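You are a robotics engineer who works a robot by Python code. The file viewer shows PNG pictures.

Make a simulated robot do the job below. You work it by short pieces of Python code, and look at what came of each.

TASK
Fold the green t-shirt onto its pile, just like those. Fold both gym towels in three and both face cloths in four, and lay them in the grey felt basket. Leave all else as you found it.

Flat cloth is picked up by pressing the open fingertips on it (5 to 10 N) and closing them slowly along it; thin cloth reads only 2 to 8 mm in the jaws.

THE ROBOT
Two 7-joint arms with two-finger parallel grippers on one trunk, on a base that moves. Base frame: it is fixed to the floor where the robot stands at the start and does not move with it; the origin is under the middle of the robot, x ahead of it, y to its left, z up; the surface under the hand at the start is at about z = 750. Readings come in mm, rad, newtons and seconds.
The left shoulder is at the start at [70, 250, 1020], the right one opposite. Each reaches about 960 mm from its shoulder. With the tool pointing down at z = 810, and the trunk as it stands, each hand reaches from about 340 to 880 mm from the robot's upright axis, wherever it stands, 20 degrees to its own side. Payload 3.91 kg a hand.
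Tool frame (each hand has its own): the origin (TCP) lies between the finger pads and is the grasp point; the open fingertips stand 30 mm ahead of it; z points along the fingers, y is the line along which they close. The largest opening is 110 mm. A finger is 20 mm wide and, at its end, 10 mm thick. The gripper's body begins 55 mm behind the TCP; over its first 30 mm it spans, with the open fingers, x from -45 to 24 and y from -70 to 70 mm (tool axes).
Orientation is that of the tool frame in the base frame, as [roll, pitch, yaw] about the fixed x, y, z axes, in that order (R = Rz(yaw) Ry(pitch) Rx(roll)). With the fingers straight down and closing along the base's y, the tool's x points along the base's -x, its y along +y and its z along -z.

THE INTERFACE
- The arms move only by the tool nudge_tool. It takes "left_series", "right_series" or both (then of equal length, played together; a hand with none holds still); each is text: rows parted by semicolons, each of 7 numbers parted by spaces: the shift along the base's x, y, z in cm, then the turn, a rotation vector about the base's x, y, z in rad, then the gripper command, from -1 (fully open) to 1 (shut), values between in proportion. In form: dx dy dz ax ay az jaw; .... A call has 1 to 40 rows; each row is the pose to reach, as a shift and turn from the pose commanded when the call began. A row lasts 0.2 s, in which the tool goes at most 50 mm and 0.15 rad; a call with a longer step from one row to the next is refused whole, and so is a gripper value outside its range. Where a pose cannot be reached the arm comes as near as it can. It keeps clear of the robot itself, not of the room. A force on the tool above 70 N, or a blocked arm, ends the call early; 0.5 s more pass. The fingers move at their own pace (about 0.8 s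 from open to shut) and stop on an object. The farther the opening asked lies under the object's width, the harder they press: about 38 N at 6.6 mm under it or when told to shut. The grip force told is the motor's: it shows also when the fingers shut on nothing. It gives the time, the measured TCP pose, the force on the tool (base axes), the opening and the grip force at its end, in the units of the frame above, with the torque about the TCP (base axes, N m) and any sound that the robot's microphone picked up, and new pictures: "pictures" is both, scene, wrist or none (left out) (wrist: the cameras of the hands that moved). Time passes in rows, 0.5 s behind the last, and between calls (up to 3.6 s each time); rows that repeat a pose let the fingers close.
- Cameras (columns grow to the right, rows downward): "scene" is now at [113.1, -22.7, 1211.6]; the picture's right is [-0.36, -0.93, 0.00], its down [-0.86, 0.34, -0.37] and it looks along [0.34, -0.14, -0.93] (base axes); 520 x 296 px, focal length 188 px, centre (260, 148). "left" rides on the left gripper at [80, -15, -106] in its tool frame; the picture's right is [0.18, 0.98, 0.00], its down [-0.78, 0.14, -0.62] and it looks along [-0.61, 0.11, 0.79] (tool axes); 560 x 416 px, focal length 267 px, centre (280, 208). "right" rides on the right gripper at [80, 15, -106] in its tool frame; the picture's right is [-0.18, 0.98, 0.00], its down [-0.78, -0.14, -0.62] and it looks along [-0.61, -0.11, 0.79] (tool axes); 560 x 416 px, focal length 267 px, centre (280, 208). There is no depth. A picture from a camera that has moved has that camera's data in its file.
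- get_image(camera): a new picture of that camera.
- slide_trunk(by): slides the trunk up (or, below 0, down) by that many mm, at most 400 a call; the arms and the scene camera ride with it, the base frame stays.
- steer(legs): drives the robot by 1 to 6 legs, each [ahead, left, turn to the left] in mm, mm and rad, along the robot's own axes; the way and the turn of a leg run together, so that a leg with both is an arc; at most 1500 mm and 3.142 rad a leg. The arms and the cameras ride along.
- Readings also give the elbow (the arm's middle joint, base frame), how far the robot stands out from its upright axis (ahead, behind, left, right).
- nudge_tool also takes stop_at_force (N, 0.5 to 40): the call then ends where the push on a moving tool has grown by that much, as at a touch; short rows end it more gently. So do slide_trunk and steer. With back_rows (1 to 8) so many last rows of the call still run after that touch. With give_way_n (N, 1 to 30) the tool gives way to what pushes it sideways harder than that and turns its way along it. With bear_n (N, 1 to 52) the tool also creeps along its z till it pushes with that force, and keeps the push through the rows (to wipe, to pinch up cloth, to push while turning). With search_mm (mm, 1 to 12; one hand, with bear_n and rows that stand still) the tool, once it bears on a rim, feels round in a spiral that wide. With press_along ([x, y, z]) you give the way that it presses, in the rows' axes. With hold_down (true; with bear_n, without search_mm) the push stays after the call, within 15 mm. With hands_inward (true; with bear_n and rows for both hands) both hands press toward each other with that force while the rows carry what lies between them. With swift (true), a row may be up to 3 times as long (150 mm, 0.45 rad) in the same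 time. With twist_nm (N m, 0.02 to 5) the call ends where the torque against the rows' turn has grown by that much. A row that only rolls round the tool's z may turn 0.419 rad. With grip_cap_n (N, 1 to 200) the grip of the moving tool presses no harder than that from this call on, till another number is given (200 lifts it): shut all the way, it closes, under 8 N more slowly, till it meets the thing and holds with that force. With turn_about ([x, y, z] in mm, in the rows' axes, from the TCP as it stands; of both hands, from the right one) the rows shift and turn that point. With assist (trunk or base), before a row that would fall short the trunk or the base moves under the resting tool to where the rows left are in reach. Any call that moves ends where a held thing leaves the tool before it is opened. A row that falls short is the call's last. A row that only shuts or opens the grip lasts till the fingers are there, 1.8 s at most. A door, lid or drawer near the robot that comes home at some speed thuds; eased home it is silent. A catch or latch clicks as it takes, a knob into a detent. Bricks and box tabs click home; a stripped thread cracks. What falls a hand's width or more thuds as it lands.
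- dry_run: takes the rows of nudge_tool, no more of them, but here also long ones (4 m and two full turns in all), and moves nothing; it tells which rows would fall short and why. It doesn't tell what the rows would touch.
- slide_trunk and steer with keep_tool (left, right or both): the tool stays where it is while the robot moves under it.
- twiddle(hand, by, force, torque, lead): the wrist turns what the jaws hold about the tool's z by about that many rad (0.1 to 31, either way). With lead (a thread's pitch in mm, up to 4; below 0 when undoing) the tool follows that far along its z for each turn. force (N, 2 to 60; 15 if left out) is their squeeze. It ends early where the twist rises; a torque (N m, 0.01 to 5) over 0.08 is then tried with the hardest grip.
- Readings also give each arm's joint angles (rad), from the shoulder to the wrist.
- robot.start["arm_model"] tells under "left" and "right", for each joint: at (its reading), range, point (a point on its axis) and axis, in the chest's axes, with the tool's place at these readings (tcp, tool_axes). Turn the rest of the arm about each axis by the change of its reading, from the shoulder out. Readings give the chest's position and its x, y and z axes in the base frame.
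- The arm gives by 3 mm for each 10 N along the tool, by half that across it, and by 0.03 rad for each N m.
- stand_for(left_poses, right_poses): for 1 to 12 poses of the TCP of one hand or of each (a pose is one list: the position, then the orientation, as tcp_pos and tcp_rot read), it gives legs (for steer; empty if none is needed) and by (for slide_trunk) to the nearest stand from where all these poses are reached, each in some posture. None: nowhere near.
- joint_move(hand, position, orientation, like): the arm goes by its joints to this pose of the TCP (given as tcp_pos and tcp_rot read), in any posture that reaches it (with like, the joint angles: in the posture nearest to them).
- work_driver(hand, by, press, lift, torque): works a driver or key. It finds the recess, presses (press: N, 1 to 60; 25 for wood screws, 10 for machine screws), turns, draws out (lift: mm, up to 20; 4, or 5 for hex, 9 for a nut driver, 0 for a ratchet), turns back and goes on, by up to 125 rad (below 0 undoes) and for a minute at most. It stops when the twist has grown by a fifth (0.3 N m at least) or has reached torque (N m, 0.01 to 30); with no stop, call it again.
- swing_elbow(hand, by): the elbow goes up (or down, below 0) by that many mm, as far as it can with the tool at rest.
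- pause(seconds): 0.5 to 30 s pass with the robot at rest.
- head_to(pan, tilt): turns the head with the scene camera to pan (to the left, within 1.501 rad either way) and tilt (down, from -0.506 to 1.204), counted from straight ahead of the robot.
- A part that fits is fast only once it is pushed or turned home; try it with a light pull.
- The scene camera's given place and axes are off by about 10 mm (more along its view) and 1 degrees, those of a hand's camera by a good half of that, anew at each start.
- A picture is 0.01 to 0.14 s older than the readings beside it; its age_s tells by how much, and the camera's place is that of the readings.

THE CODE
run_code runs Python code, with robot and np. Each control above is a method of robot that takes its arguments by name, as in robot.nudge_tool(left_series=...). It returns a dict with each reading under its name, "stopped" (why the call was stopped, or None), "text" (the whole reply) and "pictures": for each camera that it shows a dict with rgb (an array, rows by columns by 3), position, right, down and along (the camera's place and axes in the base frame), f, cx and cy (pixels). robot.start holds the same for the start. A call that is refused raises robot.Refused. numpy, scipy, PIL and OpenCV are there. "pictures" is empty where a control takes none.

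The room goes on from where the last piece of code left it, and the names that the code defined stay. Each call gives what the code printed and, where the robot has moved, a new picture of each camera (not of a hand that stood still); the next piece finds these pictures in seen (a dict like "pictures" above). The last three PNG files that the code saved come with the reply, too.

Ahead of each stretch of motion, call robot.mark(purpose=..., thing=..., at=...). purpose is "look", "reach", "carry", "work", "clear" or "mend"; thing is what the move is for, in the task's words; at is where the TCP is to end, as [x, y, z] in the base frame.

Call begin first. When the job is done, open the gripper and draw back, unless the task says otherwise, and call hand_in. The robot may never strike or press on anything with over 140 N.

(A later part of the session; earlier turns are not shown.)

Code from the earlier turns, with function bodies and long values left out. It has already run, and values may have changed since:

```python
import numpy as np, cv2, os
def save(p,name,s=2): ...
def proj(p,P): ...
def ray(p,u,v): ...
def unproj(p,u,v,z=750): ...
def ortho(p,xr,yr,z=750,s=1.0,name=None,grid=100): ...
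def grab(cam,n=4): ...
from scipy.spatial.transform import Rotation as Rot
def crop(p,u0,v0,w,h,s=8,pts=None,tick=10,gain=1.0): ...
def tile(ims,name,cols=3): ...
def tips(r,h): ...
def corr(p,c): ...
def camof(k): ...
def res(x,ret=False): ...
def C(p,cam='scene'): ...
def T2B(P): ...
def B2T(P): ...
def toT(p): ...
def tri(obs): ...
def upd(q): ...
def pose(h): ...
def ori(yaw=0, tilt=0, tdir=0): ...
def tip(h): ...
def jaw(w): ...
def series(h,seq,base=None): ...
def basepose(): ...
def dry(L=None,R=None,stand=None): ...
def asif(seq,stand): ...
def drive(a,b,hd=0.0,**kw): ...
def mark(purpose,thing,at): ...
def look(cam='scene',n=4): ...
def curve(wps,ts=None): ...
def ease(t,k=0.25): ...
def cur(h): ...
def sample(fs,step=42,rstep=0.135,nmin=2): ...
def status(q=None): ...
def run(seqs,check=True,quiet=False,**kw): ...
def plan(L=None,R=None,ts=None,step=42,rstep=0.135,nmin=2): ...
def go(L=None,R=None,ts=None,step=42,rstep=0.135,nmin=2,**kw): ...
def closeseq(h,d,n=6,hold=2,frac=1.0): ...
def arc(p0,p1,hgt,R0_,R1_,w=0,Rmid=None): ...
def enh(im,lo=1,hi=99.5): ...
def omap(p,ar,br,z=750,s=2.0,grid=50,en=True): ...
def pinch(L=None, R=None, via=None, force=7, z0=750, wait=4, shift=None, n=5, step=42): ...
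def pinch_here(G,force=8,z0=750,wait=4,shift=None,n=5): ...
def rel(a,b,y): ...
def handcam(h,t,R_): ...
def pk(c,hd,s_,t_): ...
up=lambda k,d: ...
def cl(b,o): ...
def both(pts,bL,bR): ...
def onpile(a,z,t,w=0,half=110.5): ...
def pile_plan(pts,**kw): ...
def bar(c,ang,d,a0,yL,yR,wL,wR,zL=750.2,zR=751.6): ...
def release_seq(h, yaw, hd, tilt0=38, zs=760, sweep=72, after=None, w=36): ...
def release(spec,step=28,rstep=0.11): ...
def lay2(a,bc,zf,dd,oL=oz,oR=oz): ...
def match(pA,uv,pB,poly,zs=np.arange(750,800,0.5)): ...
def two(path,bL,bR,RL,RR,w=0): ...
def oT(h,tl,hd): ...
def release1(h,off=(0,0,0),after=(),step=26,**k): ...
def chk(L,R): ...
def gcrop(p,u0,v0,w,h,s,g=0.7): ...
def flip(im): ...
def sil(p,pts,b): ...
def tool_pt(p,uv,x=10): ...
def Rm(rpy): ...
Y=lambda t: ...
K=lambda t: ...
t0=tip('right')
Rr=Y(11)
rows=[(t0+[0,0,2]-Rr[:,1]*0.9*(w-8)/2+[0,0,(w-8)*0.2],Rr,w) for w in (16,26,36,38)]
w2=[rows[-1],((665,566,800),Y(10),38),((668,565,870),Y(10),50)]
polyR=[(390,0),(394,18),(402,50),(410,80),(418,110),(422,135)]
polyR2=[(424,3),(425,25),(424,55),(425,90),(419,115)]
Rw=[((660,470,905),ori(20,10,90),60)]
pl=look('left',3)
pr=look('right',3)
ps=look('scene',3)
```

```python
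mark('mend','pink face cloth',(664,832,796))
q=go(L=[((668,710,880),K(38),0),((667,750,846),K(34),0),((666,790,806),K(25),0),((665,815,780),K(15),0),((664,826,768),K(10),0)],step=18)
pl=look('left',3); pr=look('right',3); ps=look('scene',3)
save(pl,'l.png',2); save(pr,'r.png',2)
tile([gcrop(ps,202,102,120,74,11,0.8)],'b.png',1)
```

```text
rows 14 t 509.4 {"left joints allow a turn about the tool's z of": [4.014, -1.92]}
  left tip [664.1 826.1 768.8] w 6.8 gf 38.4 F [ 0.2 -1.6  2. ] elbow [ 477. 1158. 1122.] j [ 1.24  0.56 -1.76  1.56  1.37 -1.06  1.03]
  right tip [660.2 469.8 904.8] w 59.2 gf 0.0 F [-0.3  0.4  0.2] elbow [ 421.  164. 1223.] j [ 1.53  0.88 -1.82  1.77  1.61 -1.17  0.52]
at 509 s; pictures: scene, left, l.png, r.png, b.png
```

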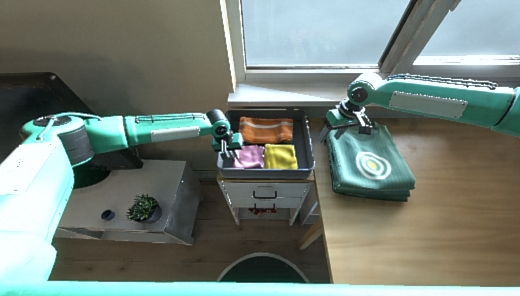

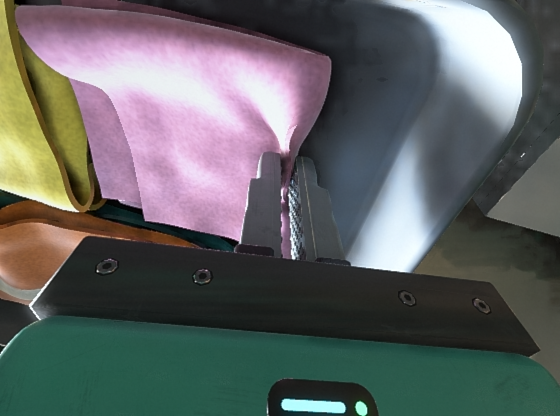

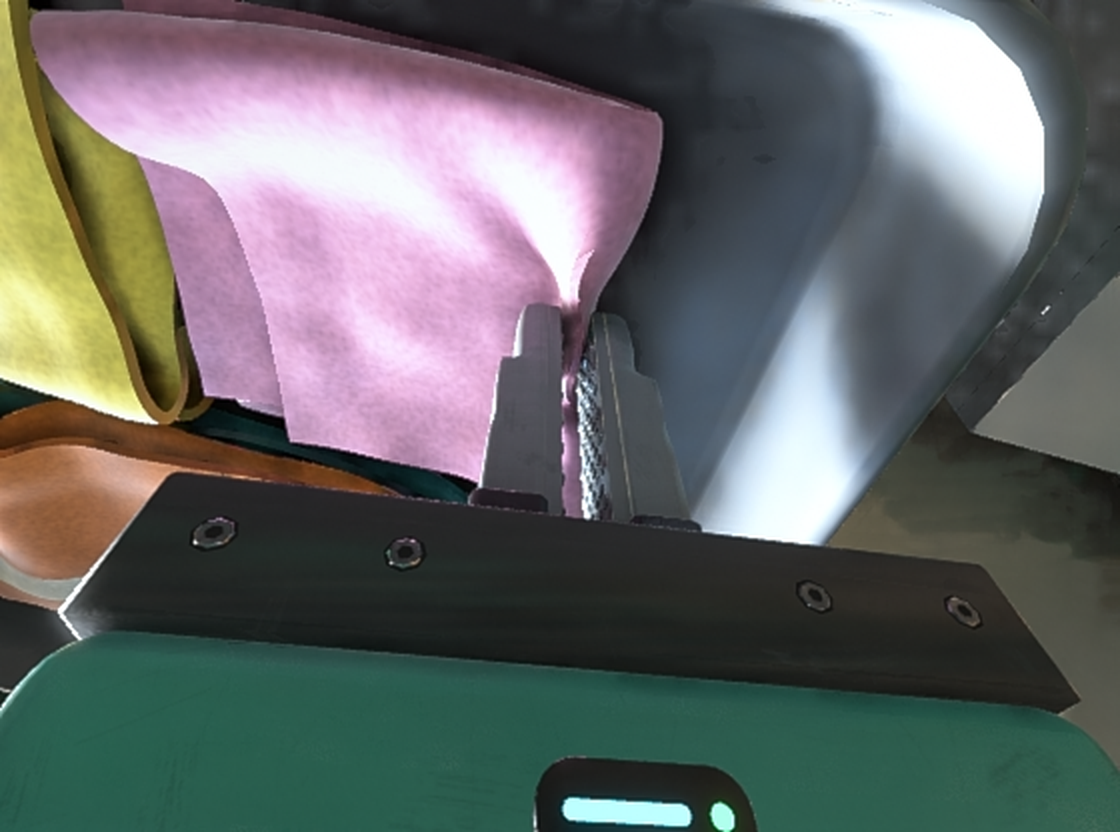

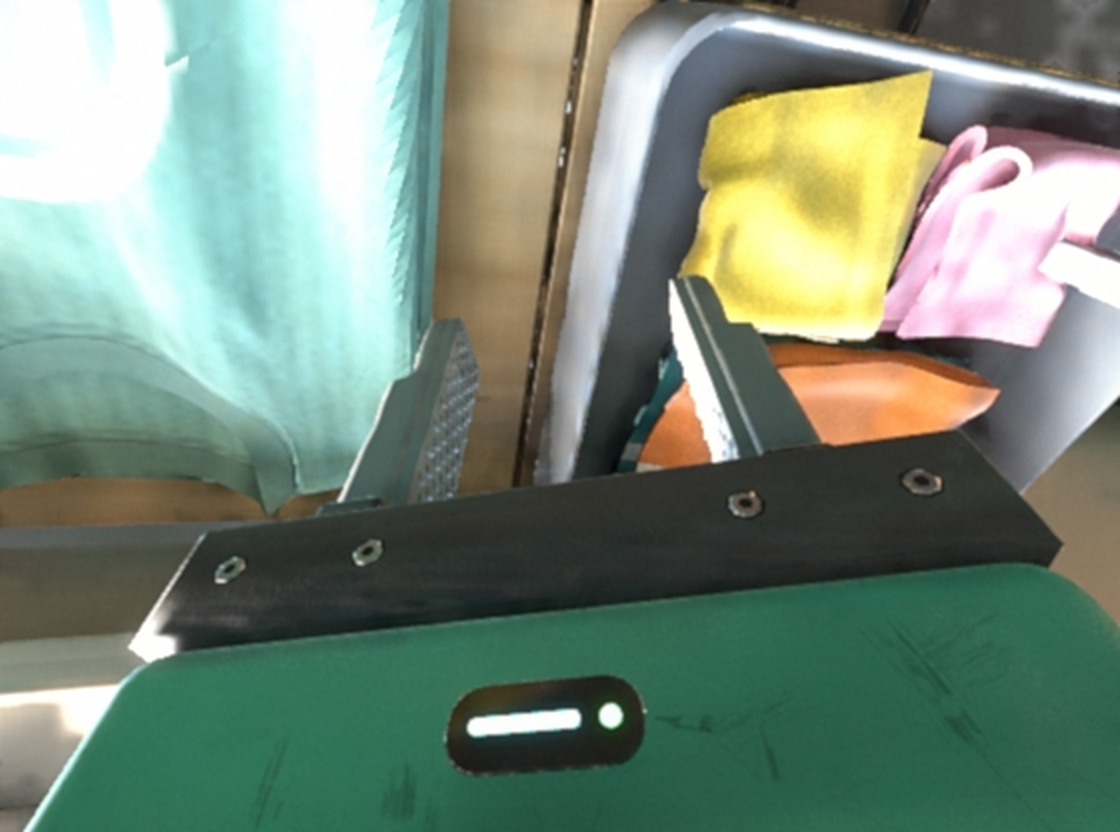

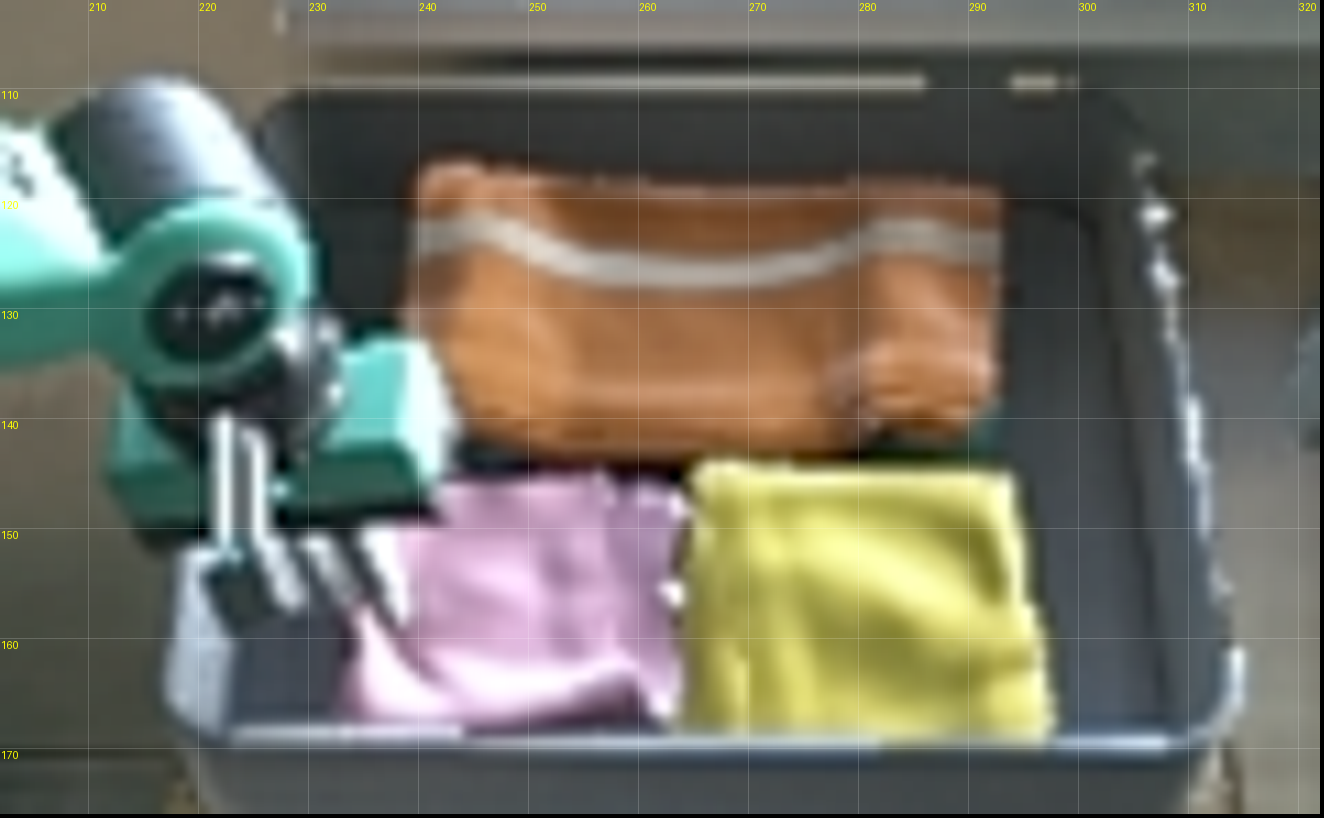

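```python
t0=tip('left')
rows=[(t0+[0,0.9*(w-7)/2,1],K(tl),w) for w,tl in ((15,9),(24,8),(33,7),(35,6))]
mark('clear','pink face cloth',(680,838,905))
w2=[rows[-1],((664,839,800),K(5),35),((680,835,875),K(5),55)]
q=run({'left':rows+sample({'left':curve(w2)},step=26)['left']})
pl=look('left',6); pr=look('right',6); ps=look('scene',4)
save(pl,'l.png',2)
tile([gcrop(pr,330,20,220,170,6,1.4)],'a.png',1)
tile([omap(p,(570,910),(510,890),z=775,s=1.7,grid=50) for p in (ps,pl,pr)],'m.png',3)
```

```text
rows 10 t 511.8 {"left joints allow a turn about the tool's z of": [4.014, -1.92]}
  left tip [680.3 835.  874.2] w 54.7 gf 0.0 F [ 0.2 -0.2 -0.3] elbow [ 490. 1164. 1179.] j [ 1.4   0.58 -1.71  1.64  1.45 -1.28  1.08]
  right tip [660.3 470.2 904.9] w 59.2 gf 0.0 F [-0.2  0.4  0.2] elbow [ 421.  165. 1224.] j [ 1.53  0.88 -1.82  1.77  1.61 -1.17  0.52]
at 512 s; pictures: scene, left, l.png, a.png, m.png
```

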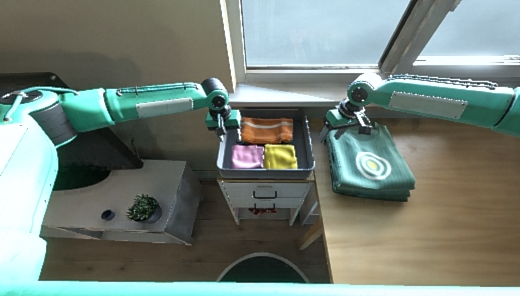

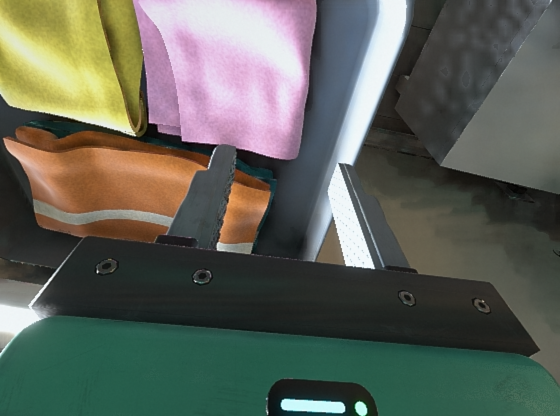

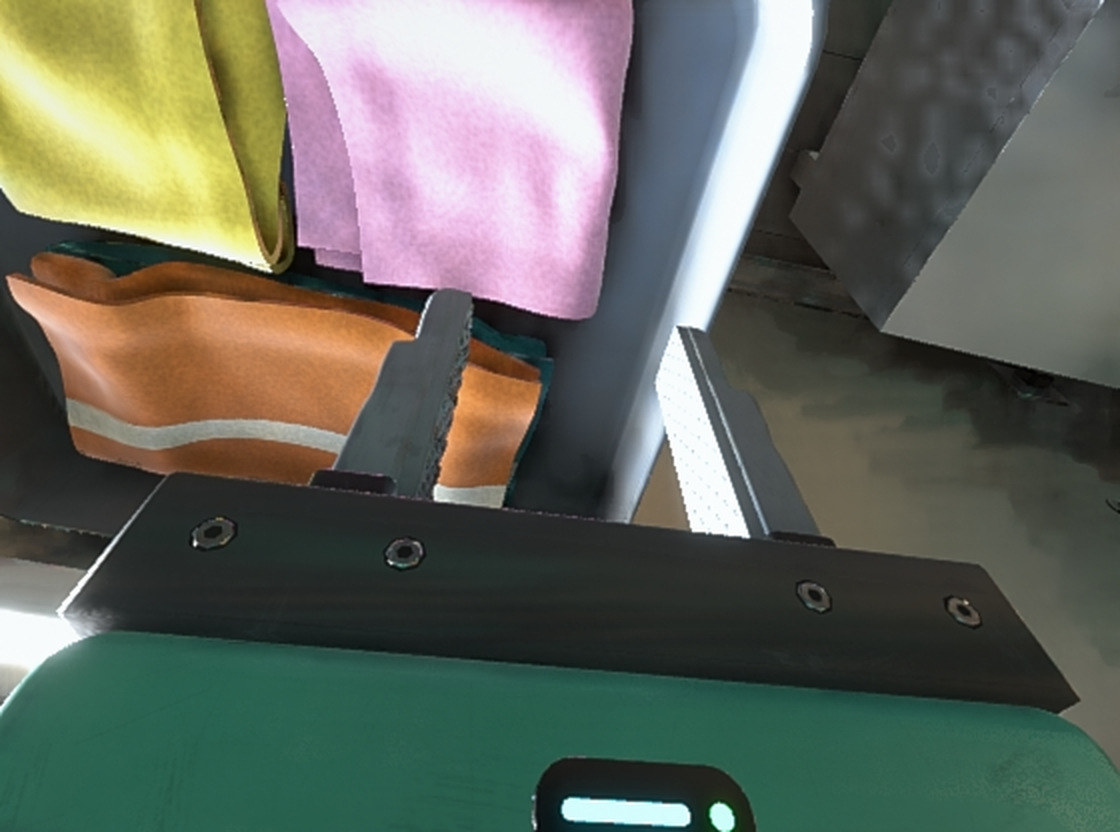

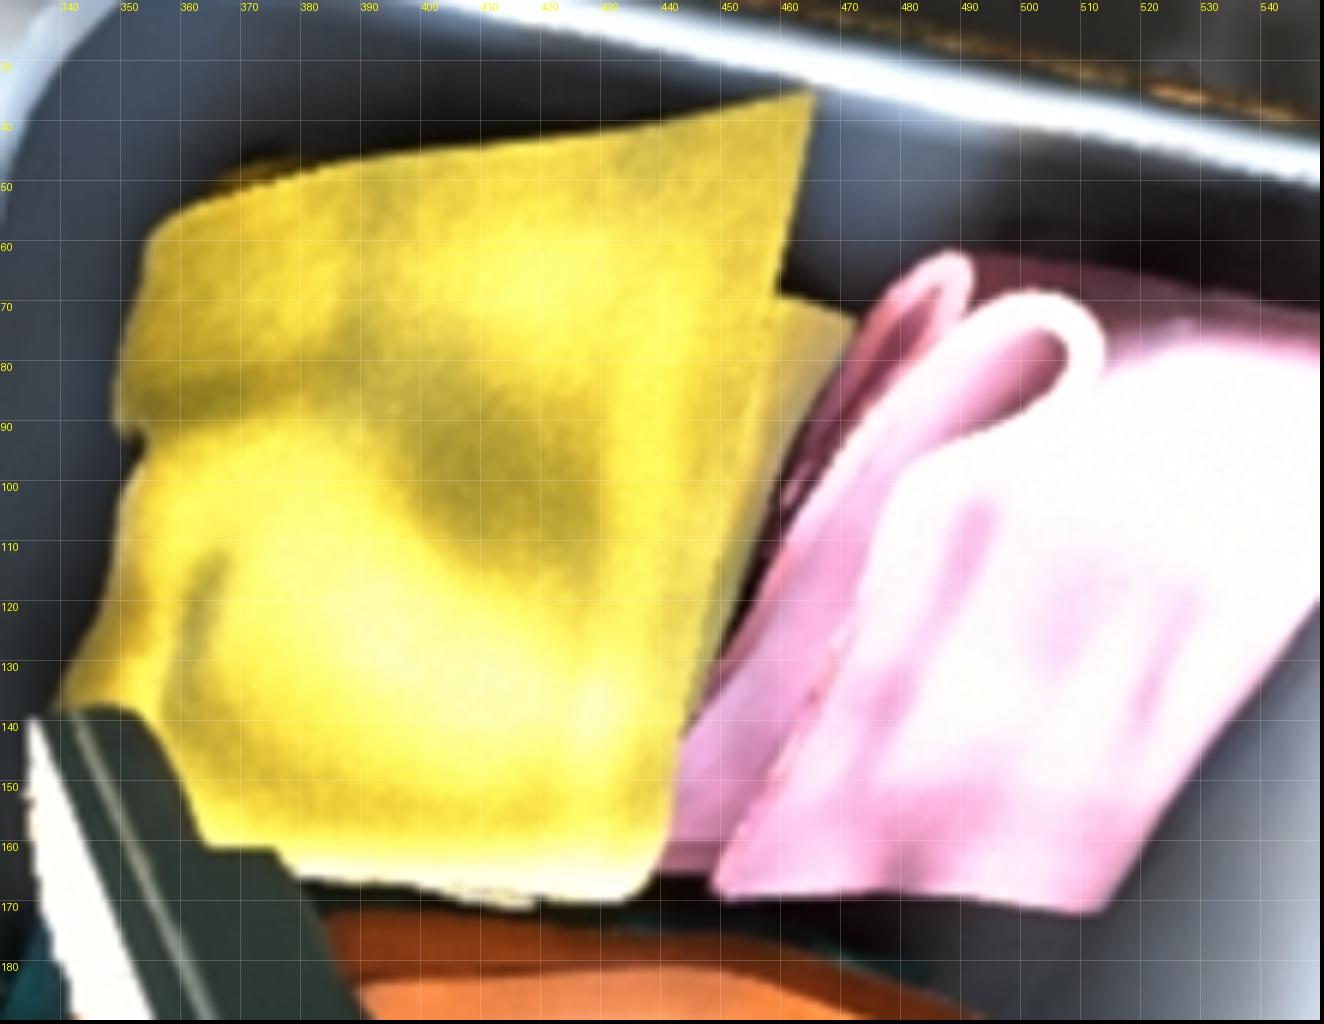

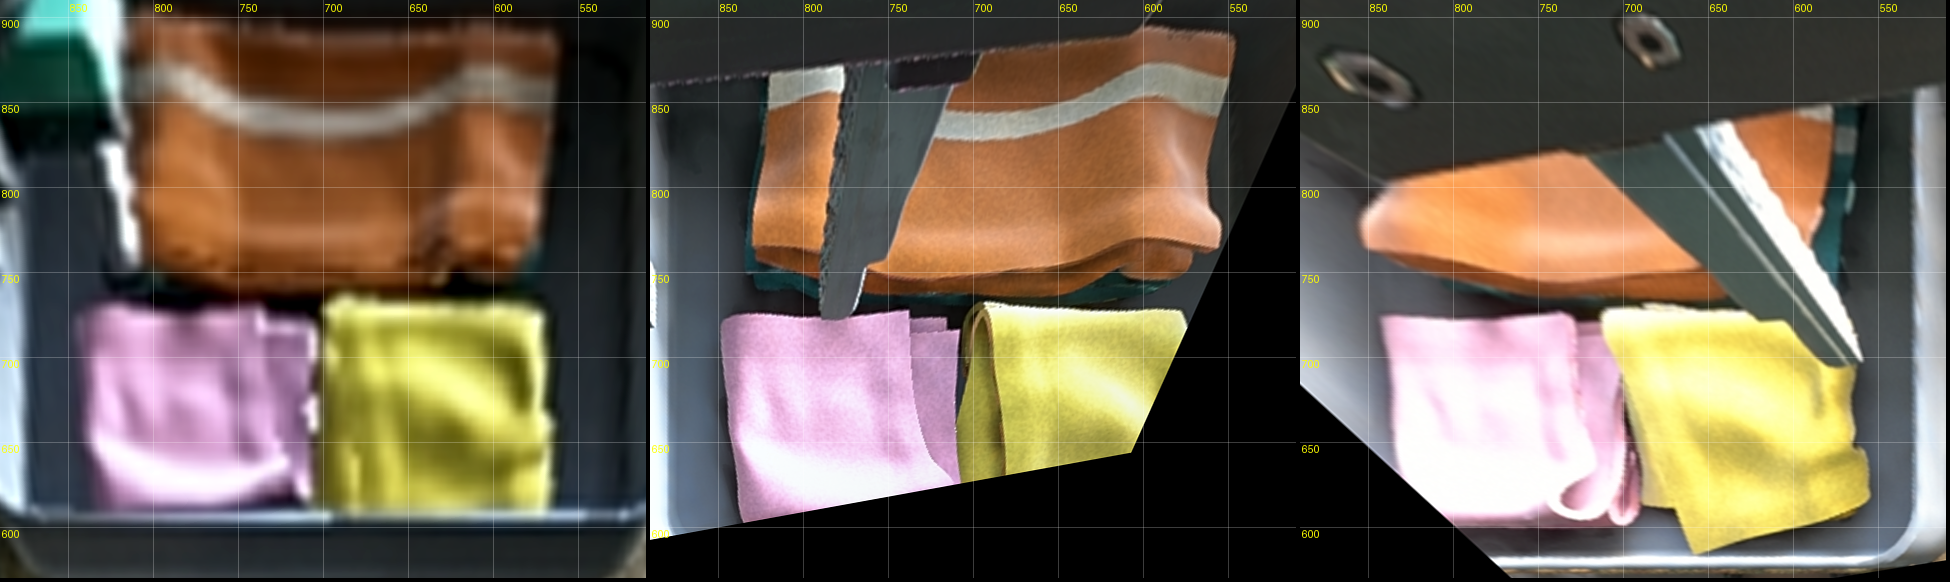

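```python
def YR(tl,roll): return Rot.from_euler('y',-roll,degrees=True).as_matrix()@Y(tl)
print(np.round(YR(15,30)[:,2],2))
oY=Y(10)
Lc=[cur('left')]
print(dry(Lc*4,[((693,580,765),oY,34),((680,600,840),YR(14,18),0),((655,650,915),YR(20,35),0),((660,715,905),YR(36,20),0)])['text'])
mark('mend','yellow face cloth',(693,575,791))
q=go(R=[((690,565,865),oY,40),((693,577,812),oY,34),((693,578,774),oY,34)],step=28,quiet=True)
print(q['stopped']); status()
if not q['stopped']:
    q=pinch_here({'right':(693,580,oY,34)},force=5,z0=758,wait=3,n=4,shift={'right':0.9*oY[:,1]})
pl=look('left',3); pr=look('right',3)
save(pr,'r.png',2)
```

```text
[ 0.48  0.26 -0.84]
every row is in reach
None
  left tip [680.  835.4 874.1] w 54.7 gf 0.1 F [ 0.2 -0.2 -0.3] elbow [ 488. 1164. 1179.] j [ 1.4   0.58 -1.71  1.64  1.44 -1.27  1.08]
  right tip [692.8 577.7 773.9] w 33.0 gf 0.1 F [-0.1  0.   0.4] elbow [ 492.  268. 1151.] j [ 1.33  0.55 -1.86  1.48  1.5  -1.    0.94]
rows 11 t 517.6 {'left_mean force': [0.07, -0.32, -0.31], 'right_mean force': [1.12, -2.83, 6.0], "right joints allow a turn about the tool's z of": [2.094, -3.84]}
  left tip [679.9 835.3 874.1] w 54.7 gf 0.0 F [-0.  -0.4 -0.3] elbow [ 489. 1164. 1179.] j [ 1.4   0.58 -1.71  1.64  1.45 -1.27  1.08]
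  right tip [693.5 592.4 766.1] w 7.8 gf 35.7 F [ 0.2 -2.3  4.8] elbow [ 496.  280. 1143.] j [ 1.31  0.52 -1.86  1.46  1.47 -0.99  0.97]
at 518 s; pictures: scene, right, r.png
```

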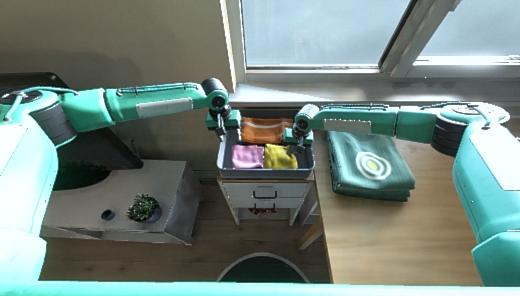

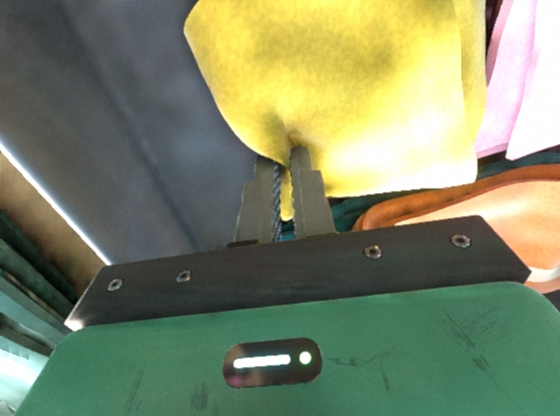

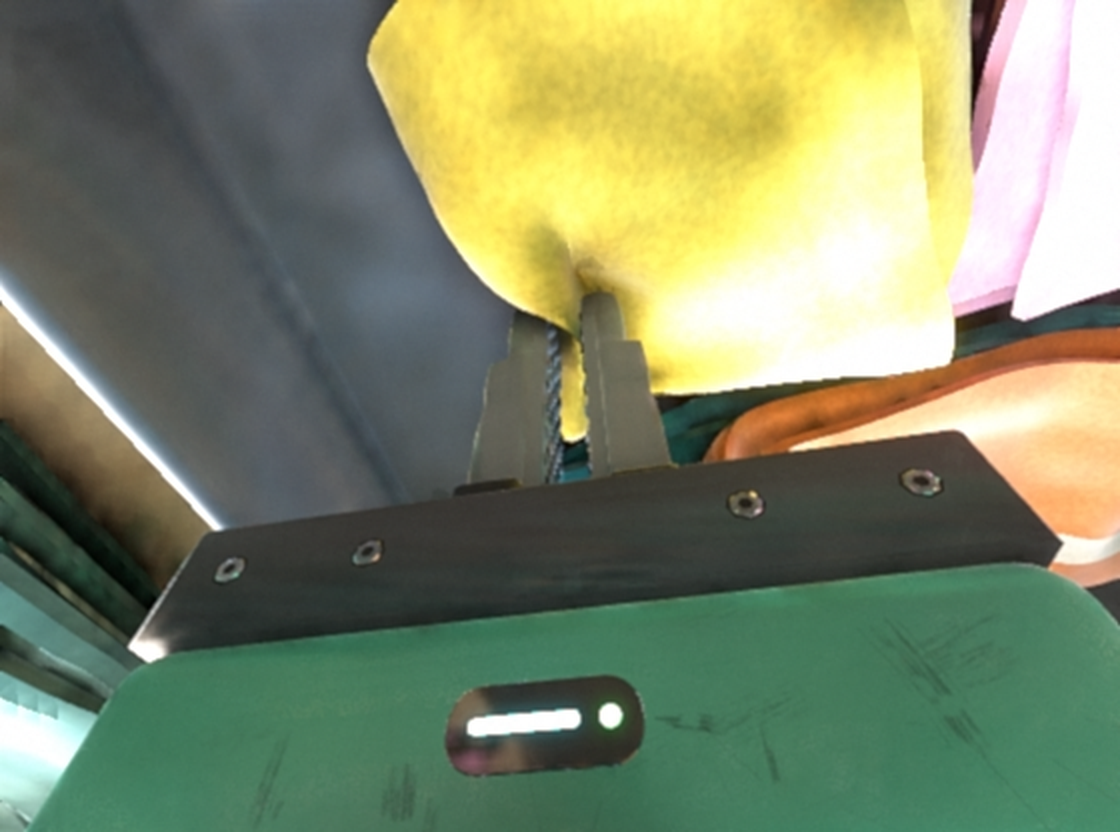

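```python
mark('mend','yellow face cloth',(657,647,952))
q=go(L=[((672,865,900),K(10),55)],R=[((689,606,820),YR(12,6),0),((680,638,895),YR(16,28),0),((676,655,930),YR(18,40),0)],step=26)
pl=look('left',4); pr=look('right',4); ps=look('scene',4)
save(pl,'l.png',2); save(pr,'r.png',2)
tile([gcrop(ps,202,102,120,74,11,0.8)],'b.png',1)
```

```text
rows 10 t 520.7 {"left joints allow a turn about the tool's z of": [3.84, -1.92], "right joints allow a turn about the tool's z of": [2.793, -5.411]}
  left tip [672.5 864.2 900.2] w 54.7 gf 0.1 F [-0.1 -0.4  0.2] elbow [ 464. 1203. 1190.] j [ 1.42  0.7  -1.68  1.71  1.52 -1.24  1.01]
  right tip [676.4 656.2 928.1] w 7.5 gf 35.1 F [-0.   0.2 -0.5] elbow [ 477.  234. 1180.] j [ 1.4   0.65 -1.8   2.05  0.56 -1.01  1.64]
at 521 s; pictures: scene, right, left, l.png, r.png, b.png
```

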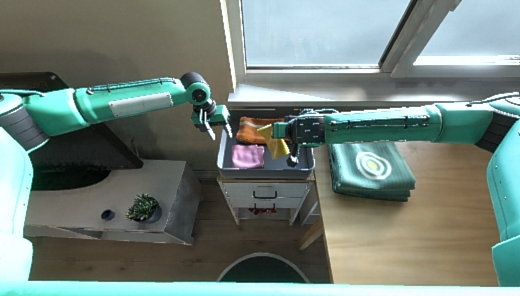

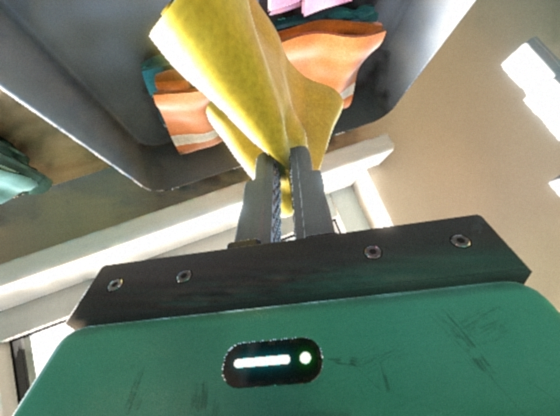

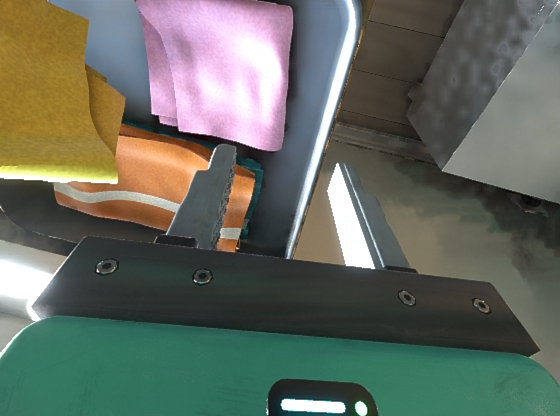

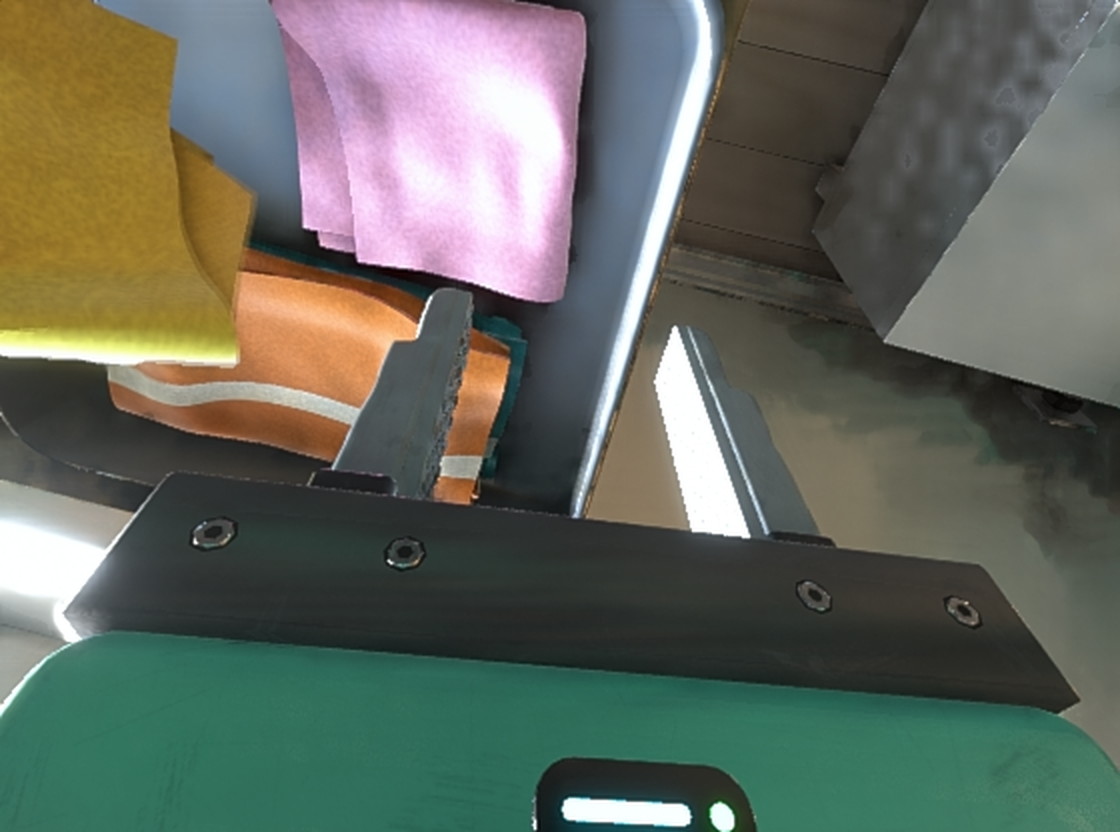

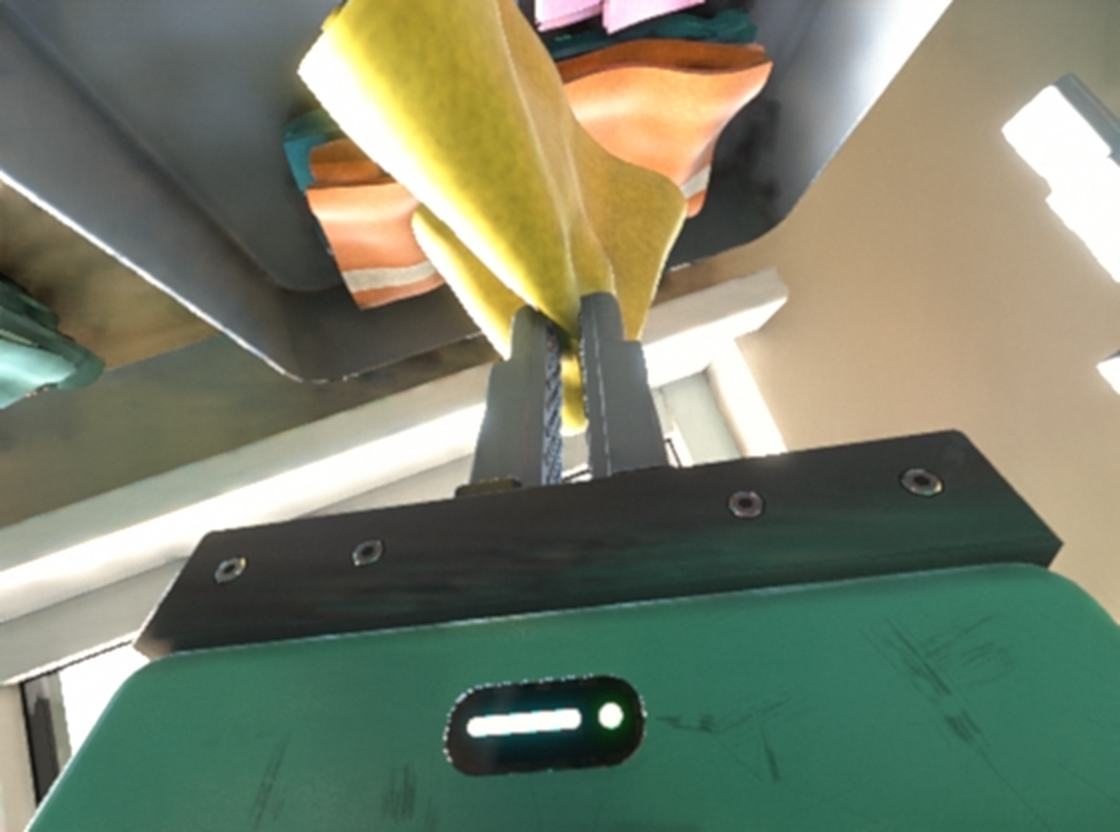

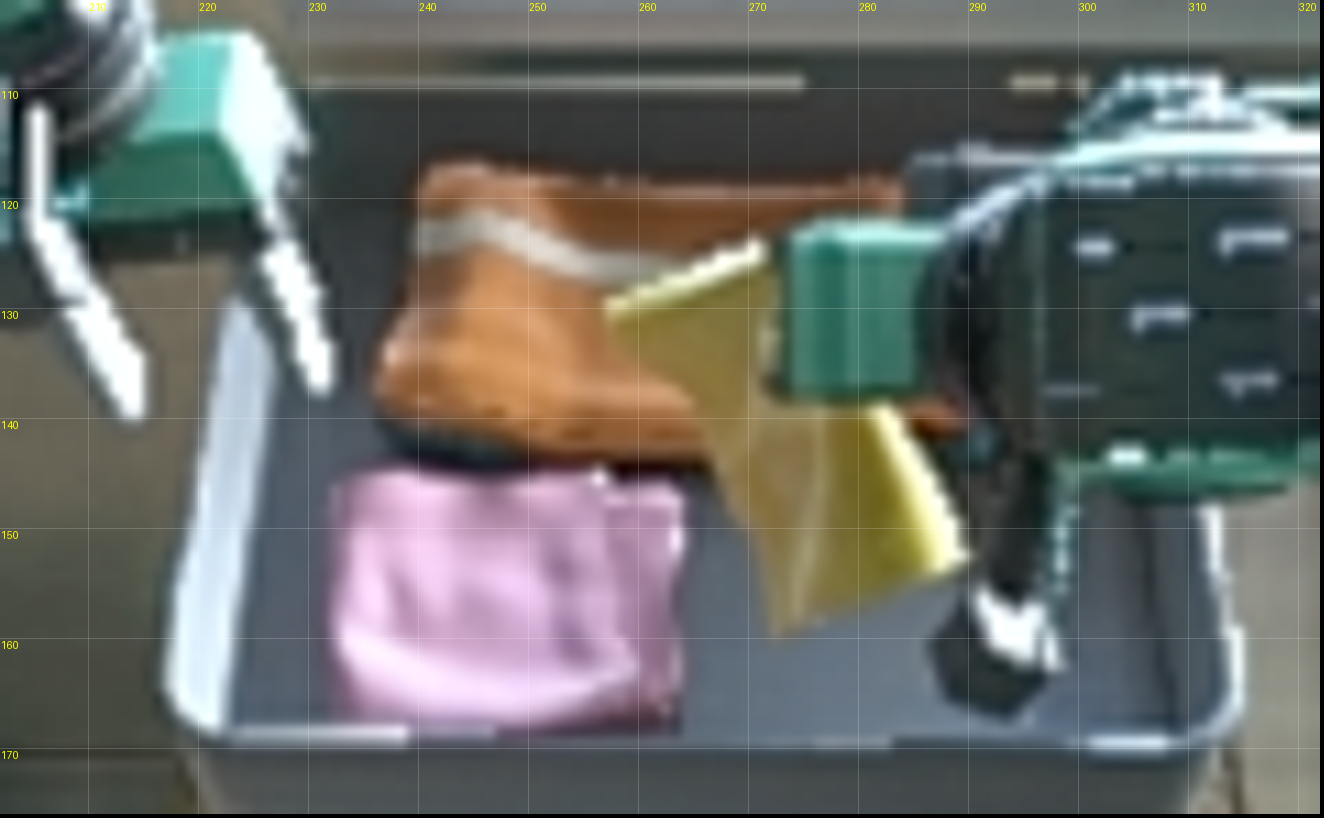

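```python
print('L1 near',tri([(pl,(88,20)),(ps,(272.3,160))]))
print('L1 far',tri([(pl,(119,181)),(ps,(257,130)),(pr,(342,98))]))
print('spine near',tri([(pr,(150,35)),(ps,(289.5,153))]))
def atb(p,uv,b):
    d=ray(p,*uv); o=np.array(p['position']); return np.round(o+d*(b-o[1])/d[1])
for uv in [(126,97),(106,78),(86,63)]: print(uv,[atb(pl,uv,b).tolist() for b in (640,660,680)])
print('lower far',[np.round(unproj(pr,207,108,z)).tolist() for z in (830,850,870)])
tile([gcrop(pl,0,0,150,200,5,0.6),gcrop(pr,135,0,220,230,4,1.0)],'a.png',2)
```

```text
L1 near (array([641.286, 670.739, 790.418]), [[-0.4, 0.7], [-0.1, 0.1]])
L1 far (array([734.203, 734.687, 868.318]), [[1.9, -2.5], [-0.4, 0.4], [-1.6, 5.7]])
spine near (array([598.875, 616.217, 905.707]), [[1.2, -1.2], [0.1, -0.1]])
(126, 97) [[729.0, 640.0, 716.0], [718.0, 660.0, 744.0], [706.0, 680.0, 771.0]]
(106, 78) [[701.0, 640.0, 744.0], [692.0, 660.0, 769.0], [684.0, 680.0, 794.0]]
(86, 63) [[683.0, 640.0, 768.0], [676.0, 660.0, 791.0], [668.0, 680.0, 813.0]]
lower far [[741.0, 624.0, 830.0], [714.0, 624.0, 850.0], [687.0, 624.0, 870.0]]
at 521 s; pictures: a.png
```

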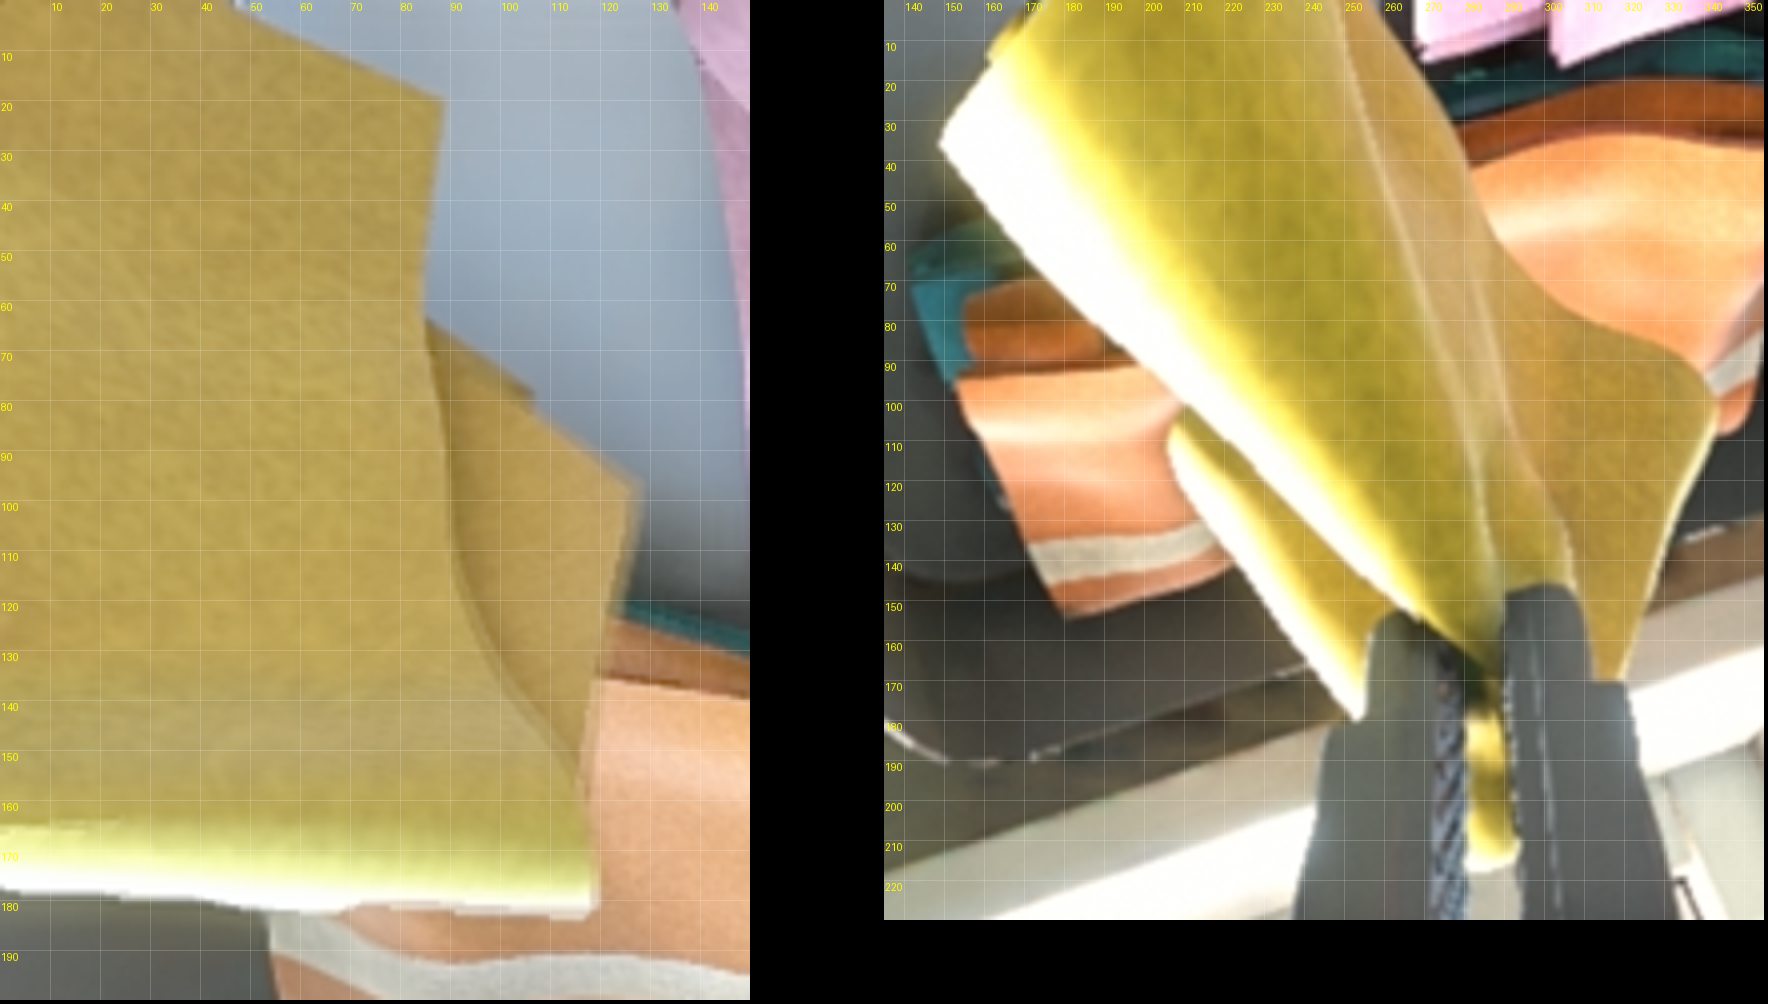

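```python
mark('mend','yellow face cloth',(693,575,798))
W=[((680,725,932),YR(32,28),0),((687,738,897),YR(38,13),0),((692,702,873),YR(38,3),0),((693,660,842),Y(34),0),((693,617,803),Y(25),0),((693,592,779),Y(15),0),((693,580,768),Y(10),0)]
q=go(R=W,step=20,rstep=0.1)
pl=look('left',4); pr=look('right',4); ps=look('scene',4)
save(pr,'r.png',2)
tile([gcrop(pl,20,0,160,150,7,0.65)],'a.png',1)
tile([gcrop(ps,202,102,120,74,11,0.8)],'b.png',1)
```

```text
rows 27 t 526.9 {"right joints allow a turn about the tool's z of": [2.269, -3.84]}
  left tip [672.2 864.5 900.2] w 54.7 gf 0.1 F [0.  0.3 0.3] elbow [ 463. 1204. 1190.] j [ 1.42  0.7  -1.68  1.71  1.52 -1.24  1.01]
  right tip [692.7 581.5 769.9] w 7.1 gf 33.3 F [0.2 2.6 4.2] elbow [ 500.  276. 1167.] j [ 1.39  0.52 -1.96  1.47  1.56 -0.92  0.94]
at 527 s; pictures: scene, right, r.png, a.png, b.png
```

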